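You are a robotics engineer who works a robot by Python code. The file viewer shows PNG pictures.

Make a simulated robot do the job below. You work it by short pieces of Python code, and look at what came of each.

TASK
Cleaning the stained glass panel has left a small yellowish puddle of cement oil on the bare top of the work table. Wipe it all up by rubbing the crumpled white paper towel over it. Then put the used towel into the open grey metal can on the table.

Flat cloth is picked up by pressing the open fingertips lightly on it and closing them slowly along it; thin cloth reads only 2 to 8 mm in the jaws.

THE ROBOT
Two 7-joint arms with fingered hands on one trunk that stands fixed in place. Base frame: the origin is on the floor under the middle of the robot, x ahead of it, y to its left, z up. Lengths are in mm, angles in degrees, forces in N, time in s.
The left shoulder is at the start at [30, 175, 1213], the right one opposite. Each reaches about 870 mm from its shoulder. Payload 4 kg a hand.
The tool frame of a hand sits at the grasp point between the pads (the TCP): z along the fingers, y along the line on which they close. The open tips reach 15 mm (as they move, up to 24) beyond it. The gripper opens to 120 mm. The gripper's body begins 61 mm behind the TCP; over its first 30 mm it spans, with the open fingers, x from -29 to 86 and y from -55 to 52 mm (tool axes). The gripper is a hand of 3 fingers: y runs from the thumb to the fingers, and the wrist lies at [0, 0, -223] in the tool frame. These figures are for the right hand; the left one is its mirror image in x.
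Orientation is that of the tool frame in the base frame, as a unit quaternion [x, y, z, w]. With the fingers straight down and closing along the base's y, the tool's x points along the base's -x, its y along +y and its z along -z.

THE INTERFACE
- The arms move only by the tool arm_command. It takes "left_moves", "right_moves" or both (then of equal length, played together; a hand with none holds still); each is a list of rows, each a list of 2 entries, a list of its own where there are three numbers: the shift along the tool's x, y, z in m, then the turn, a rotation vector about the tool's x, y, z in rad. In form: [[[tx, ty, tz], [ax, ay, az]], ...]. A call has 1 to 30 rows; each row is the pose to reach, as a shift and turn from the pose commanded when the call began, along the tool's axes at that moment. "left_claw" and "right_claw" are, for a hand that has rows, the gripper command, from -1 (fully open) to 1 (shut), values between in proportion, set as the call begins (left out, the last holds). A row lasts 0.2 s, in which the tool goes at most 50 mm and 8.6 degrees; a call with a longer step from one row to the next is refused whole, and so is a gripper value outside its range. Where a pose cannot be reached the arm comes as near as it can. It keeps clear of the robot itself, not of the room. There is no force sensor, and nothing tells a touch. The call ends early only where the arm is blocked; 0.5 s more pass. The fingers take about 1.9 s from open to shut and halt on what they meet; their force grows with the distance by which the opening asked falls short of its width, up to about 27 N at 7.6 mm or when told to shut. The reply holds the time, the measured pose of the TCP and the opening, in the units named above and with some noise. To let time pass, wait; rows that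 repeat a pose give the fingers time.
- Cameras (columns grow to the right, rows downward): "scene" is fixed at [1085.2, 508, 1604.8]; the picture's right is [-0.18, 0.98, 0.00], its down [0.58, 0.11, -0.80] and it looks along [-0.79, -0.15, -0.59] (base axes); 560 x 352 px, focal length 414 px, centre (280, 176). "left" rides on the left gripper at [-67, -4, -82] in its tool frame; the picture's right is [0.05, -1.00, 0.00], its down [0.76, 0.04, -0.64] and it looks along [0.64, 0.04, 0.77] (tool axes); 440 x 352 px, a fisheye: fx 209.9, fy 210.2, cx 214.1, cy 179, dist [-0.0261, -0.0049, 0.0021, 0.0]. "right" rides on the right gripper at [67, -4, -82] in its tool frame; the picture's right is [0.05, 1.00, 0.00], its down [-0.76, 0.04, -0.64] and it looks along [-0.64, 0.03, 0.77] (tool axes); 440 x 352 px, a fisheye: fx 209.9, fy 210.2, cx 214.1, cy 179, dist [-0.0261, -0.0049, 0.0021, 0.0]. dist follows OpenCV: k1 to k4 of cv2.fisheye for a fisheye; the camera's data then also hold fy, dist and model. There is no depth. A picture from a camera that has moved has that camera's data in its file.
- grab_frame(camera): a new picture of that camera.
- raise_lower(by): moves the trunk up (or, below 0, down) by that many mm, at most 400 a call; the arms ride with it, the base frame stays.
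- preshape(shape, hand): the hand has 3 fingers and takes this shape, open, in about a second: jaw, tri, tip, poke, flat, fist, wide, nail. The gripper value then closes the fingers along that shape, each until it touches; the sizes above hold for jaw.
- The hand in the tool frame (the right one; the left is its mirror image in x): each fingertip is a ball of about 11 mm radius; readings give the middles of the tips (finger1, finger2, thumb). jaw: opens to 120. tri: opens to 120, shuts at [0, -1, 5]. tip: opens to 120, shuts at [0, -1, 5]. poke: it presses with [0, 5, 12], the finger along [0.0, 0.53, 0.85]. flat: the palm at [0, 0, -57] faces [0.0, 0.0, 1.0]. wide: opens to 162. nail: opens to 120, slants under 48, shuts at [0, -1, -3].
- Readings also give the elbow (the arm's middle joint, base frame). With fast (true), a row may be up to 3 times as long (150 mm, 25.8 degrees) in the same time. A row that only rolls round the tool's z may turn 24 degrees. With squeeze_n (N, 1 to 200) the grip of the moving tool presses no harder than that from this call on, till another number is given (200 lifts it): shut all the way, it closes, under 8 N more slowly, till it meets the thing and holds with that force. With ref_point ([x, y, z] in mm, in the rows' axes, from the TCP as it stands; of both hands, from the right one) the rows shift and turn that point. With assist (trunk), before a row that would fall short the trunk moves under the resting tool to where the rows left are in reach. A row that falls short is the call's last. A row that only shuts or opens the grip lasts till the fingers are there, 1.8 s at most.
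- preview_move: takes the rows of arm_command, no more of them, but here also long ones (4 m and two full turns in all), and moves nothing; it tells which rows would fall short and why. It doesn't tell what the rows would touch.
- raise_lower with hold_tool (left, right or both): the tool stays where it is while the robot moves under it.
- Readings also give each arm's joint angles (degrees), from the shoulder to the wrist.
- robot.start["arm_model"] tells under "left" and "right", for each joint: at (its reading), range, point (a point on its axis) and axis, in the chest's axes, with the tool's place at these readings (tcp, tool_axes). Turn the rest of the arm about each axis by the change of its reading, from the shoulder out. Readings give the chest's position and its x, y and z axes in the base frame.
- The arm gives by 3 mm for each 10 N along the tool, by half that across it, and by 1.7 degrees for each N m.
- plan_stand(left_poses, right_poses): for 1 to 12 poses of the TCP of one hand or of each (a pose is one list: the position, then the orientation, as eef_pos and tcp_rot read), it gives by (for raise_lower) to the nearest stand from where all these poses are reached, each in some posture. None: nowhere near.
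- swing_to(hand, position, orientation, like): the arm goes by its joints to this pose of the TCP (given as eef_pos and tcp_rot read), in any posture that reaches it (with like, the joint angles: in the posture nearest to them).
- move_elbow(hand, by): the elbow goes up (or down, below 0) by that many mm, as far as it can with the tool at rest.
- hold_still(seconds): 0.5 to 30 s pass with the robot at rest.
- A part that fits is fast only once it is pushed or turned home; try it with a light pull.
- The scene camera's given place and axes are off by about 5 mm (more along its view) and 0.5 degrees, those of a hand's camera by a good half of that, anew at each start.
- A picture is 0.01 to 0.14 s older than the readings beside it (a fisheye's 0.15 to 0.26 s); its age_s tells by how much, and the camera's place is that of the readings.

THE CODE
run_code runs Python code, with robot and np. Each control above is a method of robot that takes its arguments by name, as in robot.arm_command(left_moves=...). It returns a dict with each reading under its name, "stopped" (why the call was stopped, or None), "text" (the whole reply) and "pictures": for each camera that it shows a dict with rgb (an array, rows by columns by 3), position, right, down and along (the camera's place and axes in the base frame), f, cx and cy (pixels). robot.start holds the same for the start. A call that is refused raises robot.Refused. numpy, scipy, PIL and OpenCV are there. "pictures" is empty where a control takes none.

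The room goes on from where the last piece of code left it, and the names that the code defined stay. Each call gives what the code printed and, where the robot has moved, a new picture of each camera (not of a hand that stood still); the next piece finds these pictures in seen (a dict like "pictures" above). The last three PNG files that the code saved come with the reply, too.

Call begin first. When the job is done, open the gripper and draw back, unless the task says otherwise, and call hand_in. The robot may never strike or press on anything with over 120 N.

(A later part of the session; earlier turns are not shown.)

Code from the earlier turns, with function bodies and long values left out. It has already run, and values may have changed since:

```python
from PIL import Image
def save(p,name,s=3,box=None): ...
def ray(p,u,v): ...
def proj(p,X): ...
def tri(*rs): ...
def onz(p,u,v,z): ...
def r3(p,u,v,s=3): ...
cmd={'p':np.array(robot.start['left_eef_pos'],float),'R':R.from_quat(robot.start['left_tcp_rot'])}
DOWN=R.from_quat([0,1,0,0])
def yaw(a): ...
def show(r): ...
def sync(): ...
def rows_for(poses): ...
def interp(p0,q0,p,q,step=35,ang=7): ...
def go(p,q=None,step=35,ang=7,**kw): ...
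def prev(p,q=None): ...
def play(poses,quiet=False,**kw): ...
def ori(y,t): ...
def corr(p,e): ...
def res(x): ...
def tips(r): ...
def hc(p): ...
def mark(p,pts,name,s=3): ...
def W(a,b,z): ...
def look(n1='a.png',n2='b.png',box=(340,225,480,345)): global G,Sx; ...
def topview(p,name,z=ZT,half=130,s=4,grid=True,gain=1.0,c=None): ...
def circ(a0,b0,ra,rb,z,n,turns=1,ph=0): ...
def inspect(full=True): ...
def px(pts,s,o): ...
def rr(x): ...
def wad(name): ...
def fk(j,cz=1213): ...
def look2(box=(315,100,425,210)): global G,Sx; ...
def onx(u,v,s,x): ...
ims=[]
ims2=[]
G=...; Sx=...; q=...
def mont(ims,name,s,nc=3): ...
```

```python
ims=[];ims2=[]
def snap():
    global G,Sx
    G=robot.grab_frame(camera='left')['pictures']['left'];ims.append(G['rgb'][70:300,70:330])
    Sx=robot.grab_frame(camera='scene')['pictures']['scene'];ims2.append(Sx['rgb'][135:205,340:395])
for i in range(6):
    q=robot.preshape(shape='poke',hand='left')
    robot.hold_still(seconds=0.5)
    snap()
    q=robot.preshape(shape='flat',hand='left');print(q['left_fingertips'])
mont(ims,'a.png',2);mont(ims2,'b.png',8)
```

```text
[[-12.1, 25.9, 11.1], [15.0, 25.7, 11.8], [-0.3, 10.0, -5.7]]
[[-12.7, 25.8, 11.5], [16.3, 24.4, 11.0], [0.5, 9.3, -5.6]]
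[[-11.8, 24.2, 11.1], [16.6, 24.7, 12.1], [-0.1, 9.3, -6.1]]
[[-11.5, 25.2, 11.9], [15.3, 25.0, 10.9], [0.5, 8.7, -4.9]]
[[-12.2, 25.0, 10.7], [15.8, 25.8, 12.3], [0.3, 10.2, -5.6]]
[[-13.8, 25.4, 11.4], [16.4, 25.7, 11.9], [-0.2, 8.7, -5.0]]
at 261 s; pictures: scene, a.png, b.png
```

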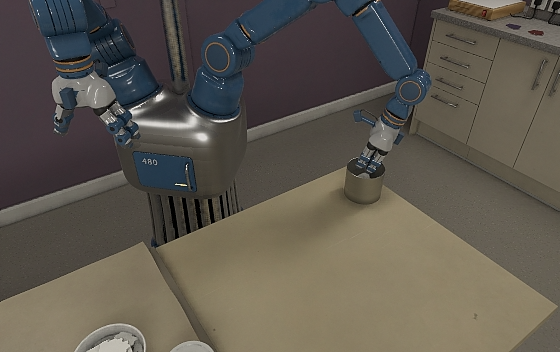

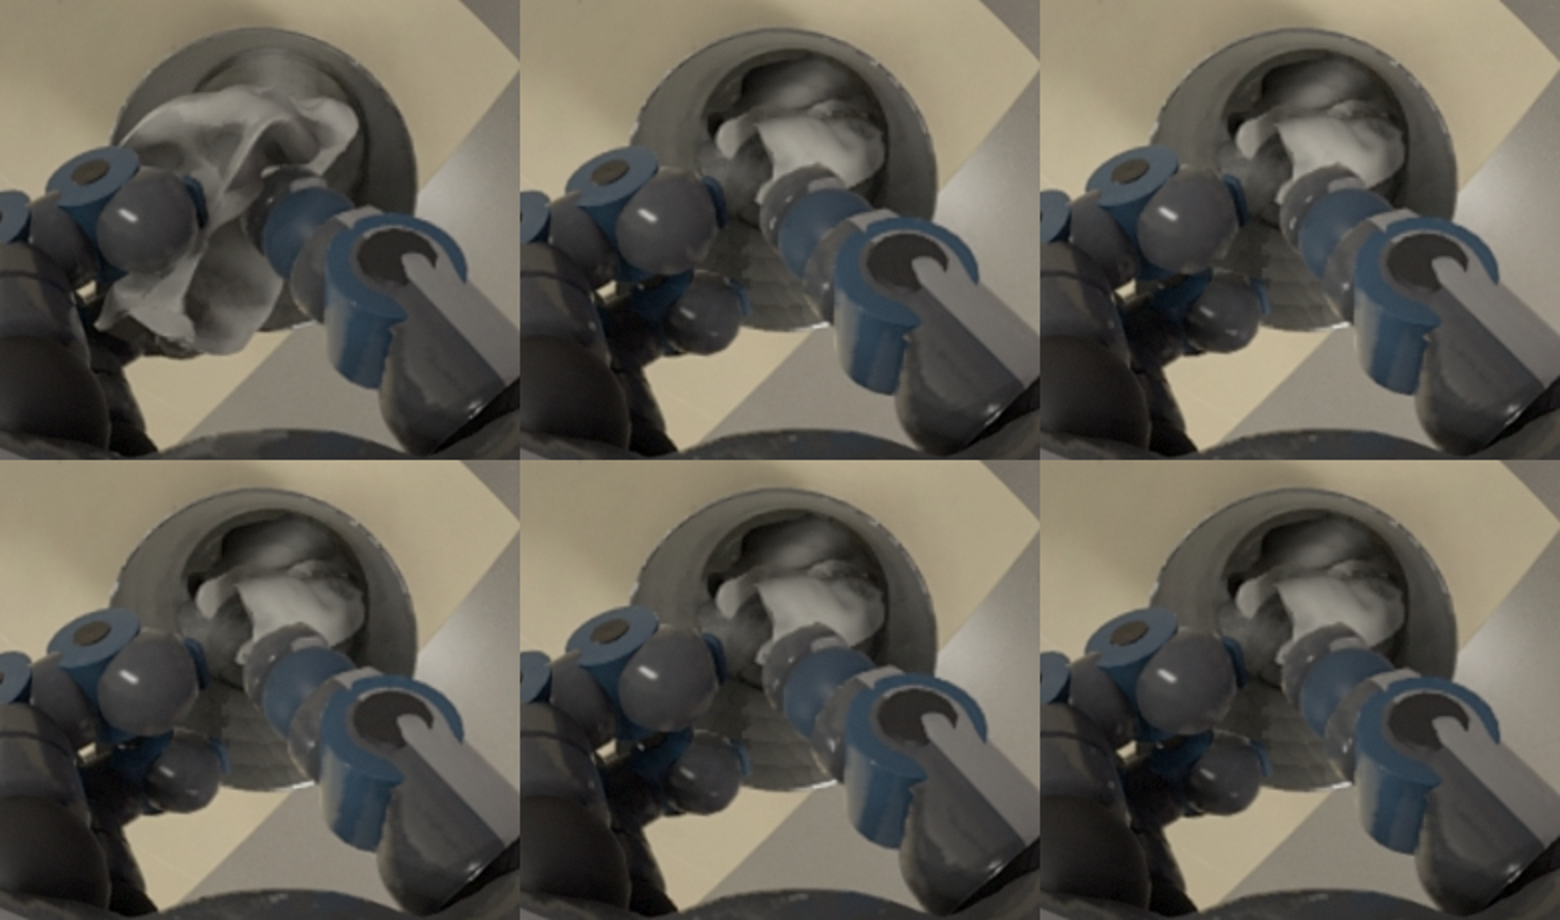

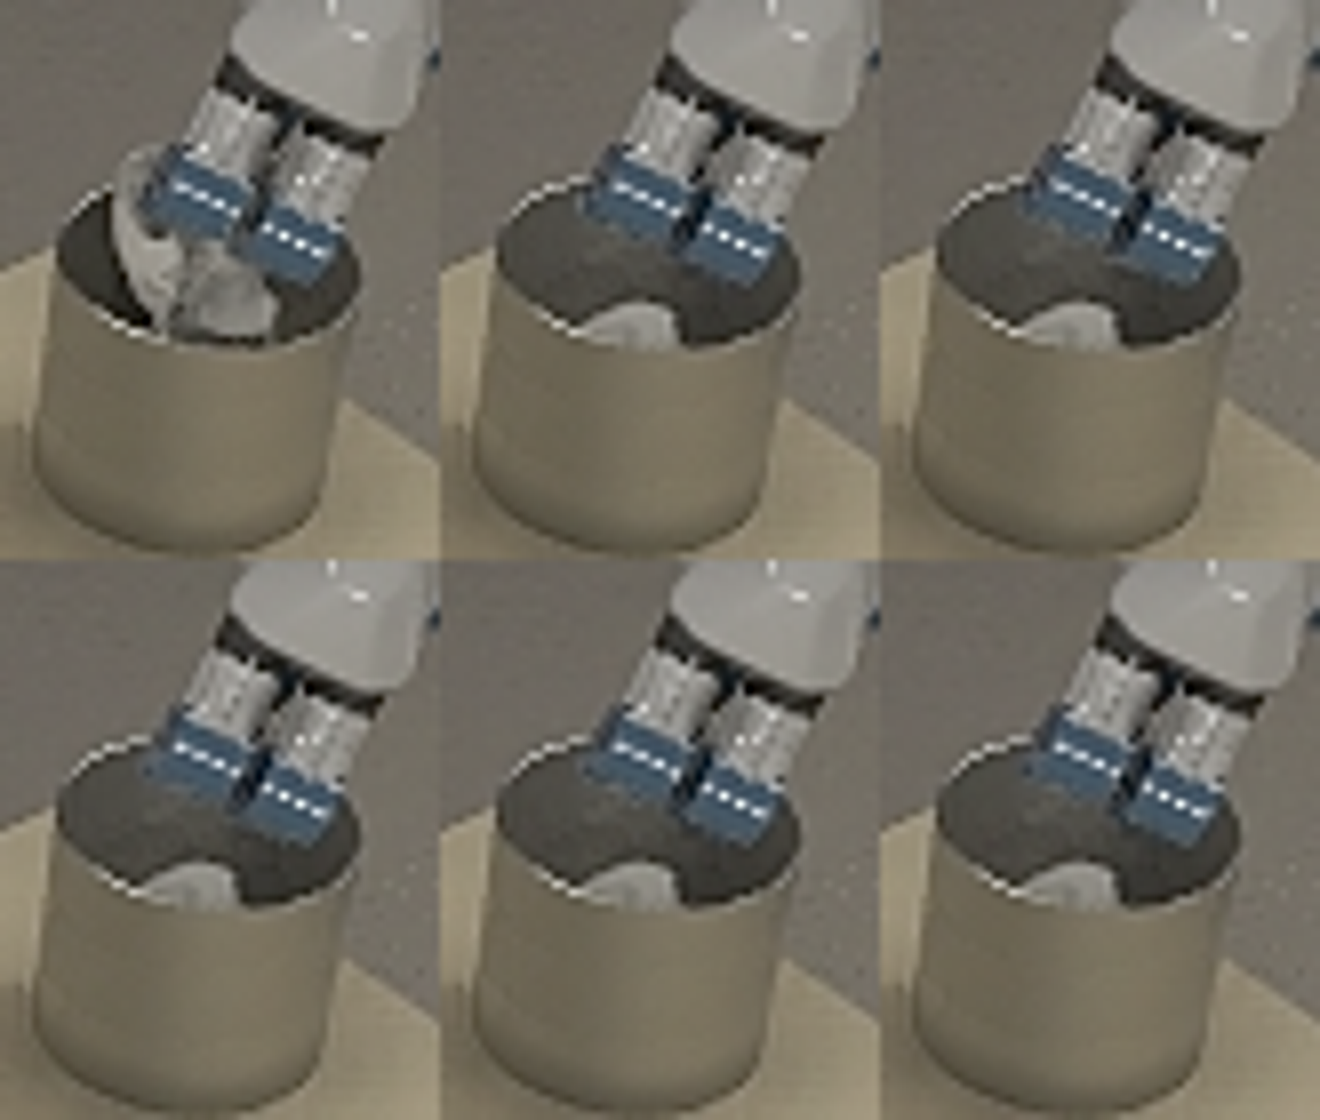

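```python
r=go([168,578,1080],step=15)
q=robot.preshape(shape='jaw',hand='left');print(q['left_opening'])
r=go([175,600,1090],ori(-95,5),step=20,left_claw=-1.0)
robot.hold_still(seconds=0.5)
G=robot.grab_frame(camera='left')['pictures']['left'];save(G,'a.png',3)
r=go([330,580,1130],ori(-20,0),step=25)
r=go([470,620,1060],ori(45,25),step=25)
r=go([515,675,1010],ori(45,30),step=25)
robot.hold_still(seconds=0.5)
G=robot.grab_frame(camera='left')['pictures']['left'];save(G,'b.png',3)
r=go([371,474,1224],DOWN,step=30)
robot.hold_still(seconds=2)
Sx=robot.grab_frame(camera='scene')['pictures']['scene'];save(Sx,'c.png',3)
```

```text
t 262.9 pos [166.7, 574.3, 1078.0] rot [0.725, 0.667, -0.126, 0.121] open 114.8 stopped None j [71.5, 19.4, 0.2, 90.4, -1.3, 70.8, -75.5] chest z 1213.5
119.0
t 264.8 pos [174.5, 596.0, 1089.2] rot [0.735, 0.676, -0.031, 0.033] open 119.6 stopped None j [68.8, 12.7, -0.6, 97.7, -6.2, 55.8, -71.4] chest z 1213.5
t 268.0 pos [331.2, 577.2, 1128.1] rot [0.17, 0.985, -0.001, 0.0] open 119.2 stopped None j [42.0, 18.7, -7.7, 84.8, -11.7, 62.0, 25.6] chest z 1213.5
t 270.4 pos [470.2, 617.1, 1058.7] rot [-0.375, 0.902, 0.08, 0.2] open 119.2 stopped None j [28.1, 33.3, -21.4, 81.9, -4.3, 27.4, 92.8] chest z 1213.2
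t 271.6 pos [514.5, 672.4, 1010.8] rot [-0.371, 0.893, 0.097, 0.236] open 119.2 stopped None j [35.4, 47.5, -17.5, 62.9, -0.9, 26.6, 89.6] chest z 1213.2
t 274.8 pos [369.1, 473.8, 1224.0] rot [-0.001, 1.0, 0.002, 0.002] open 119.3 stopped None j [23.7, 8.3, -7.8, 89.1, -16.6, 72.5, 62.5] chest z 1212.8
at 277 s; pictures: scene, left, a.png, b.png, c.png
```

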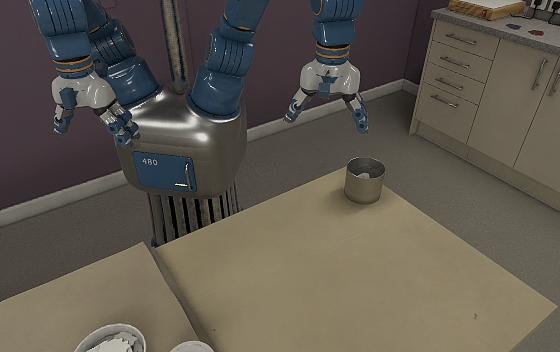

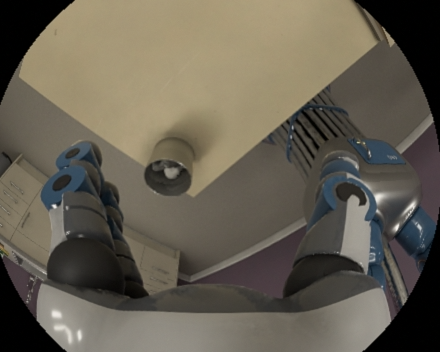

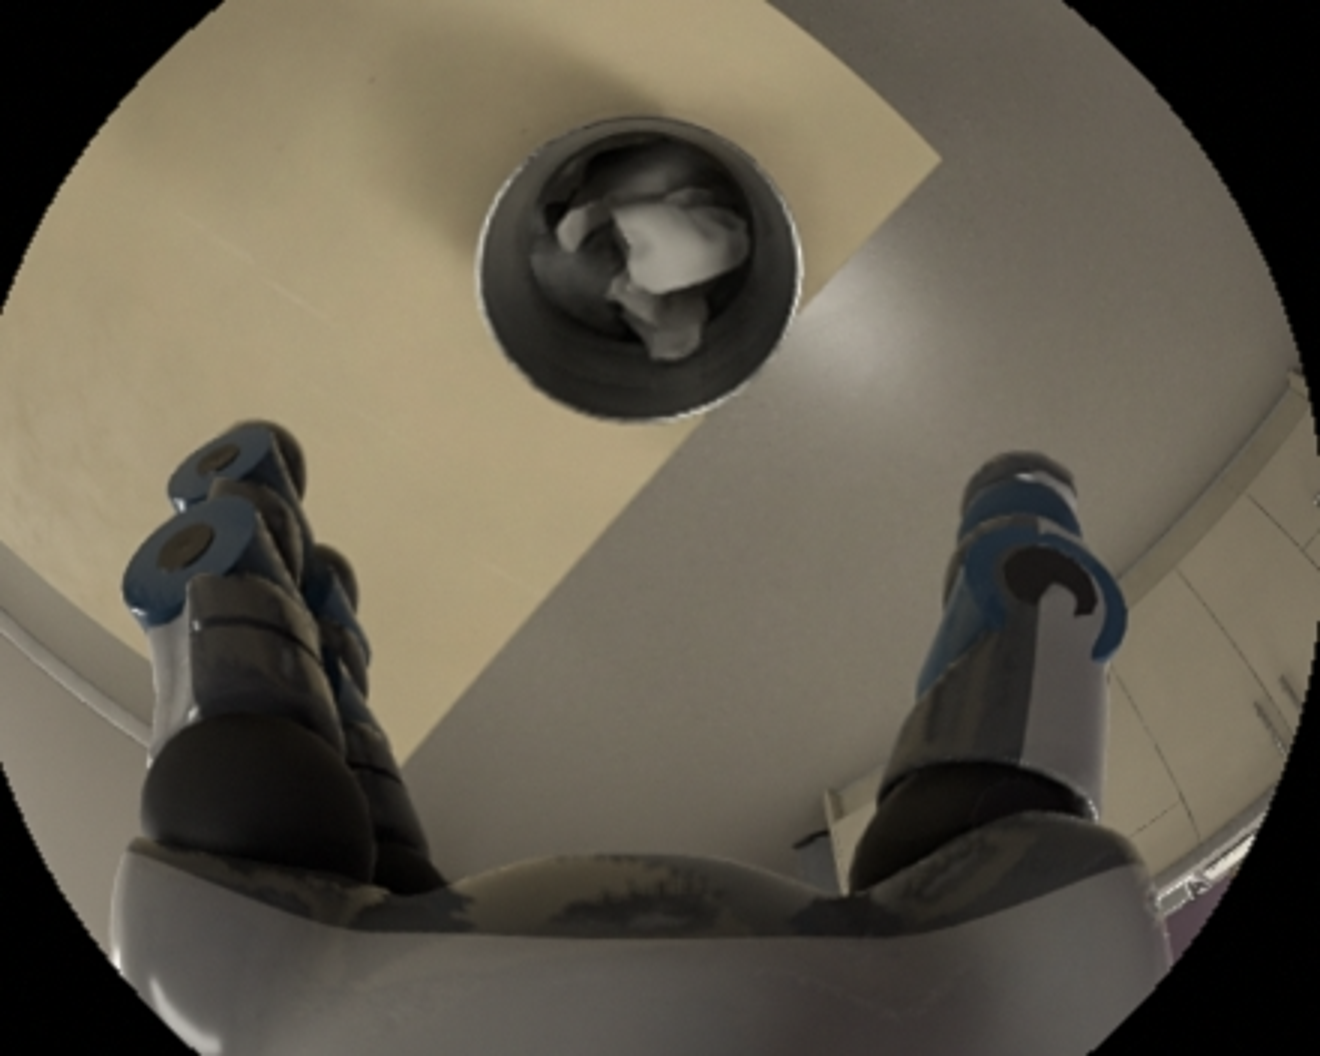

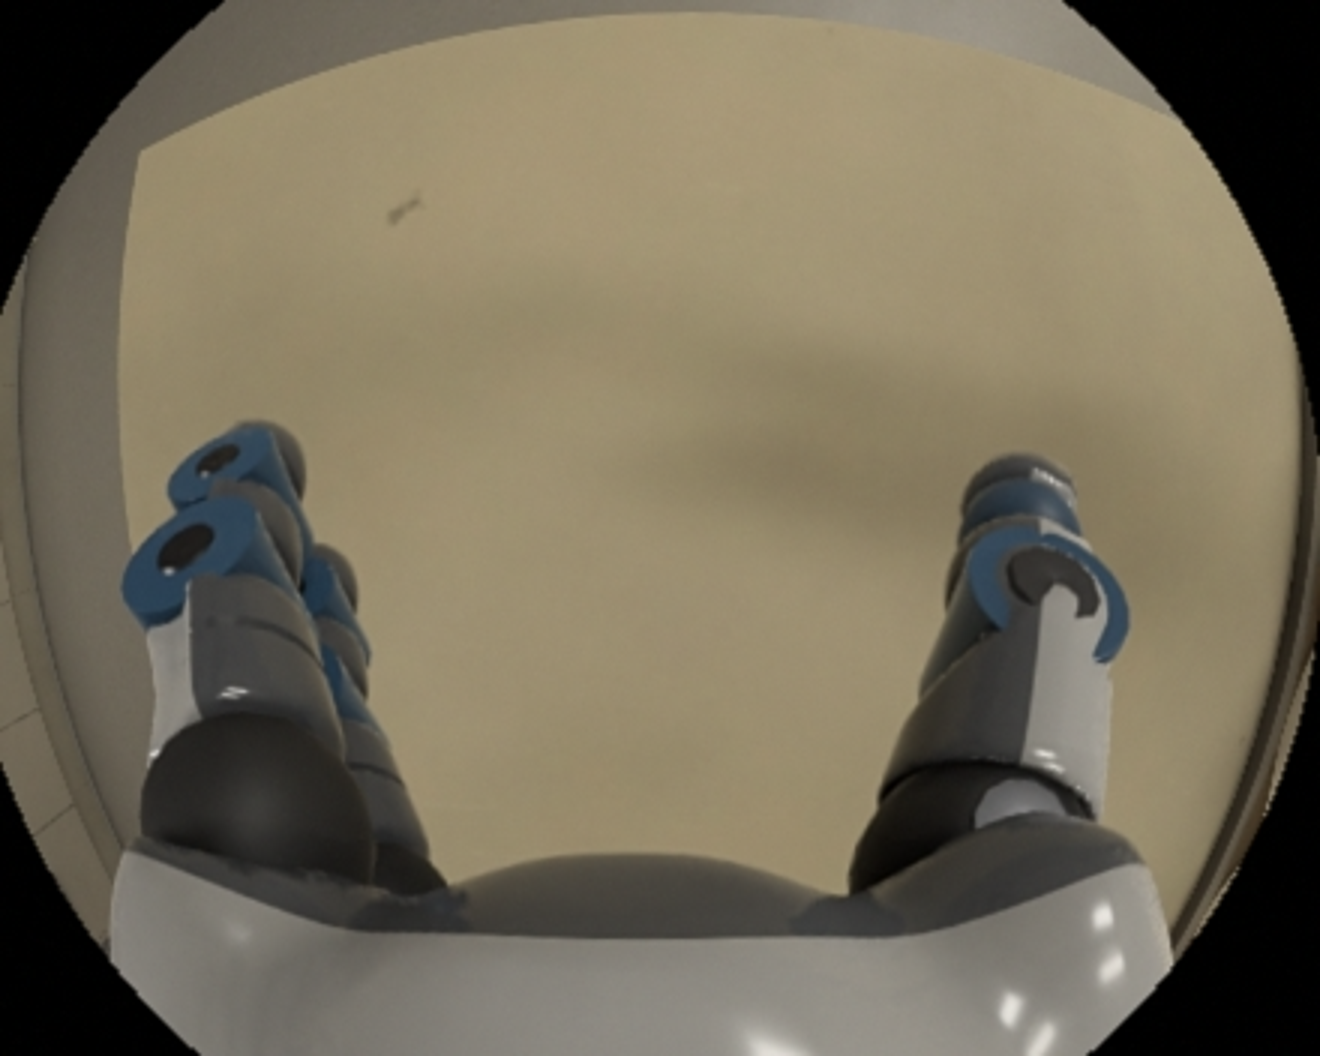

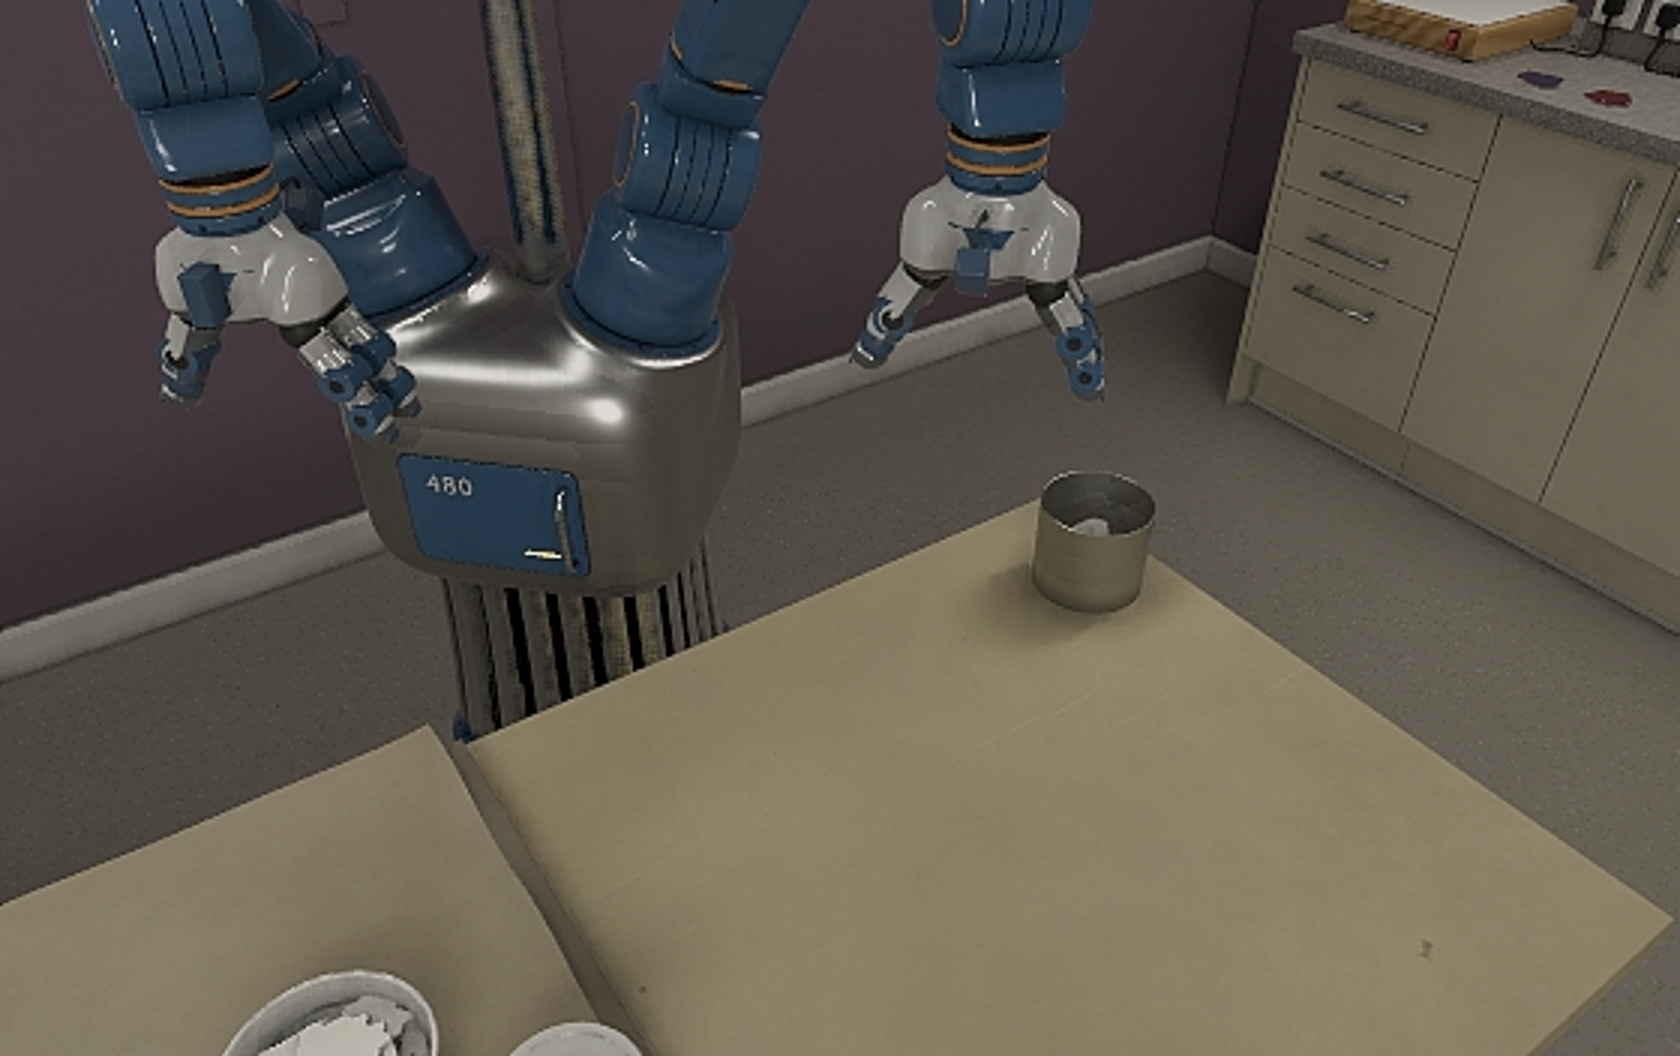

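Request:
hand_in()

```text
Handed in.
```

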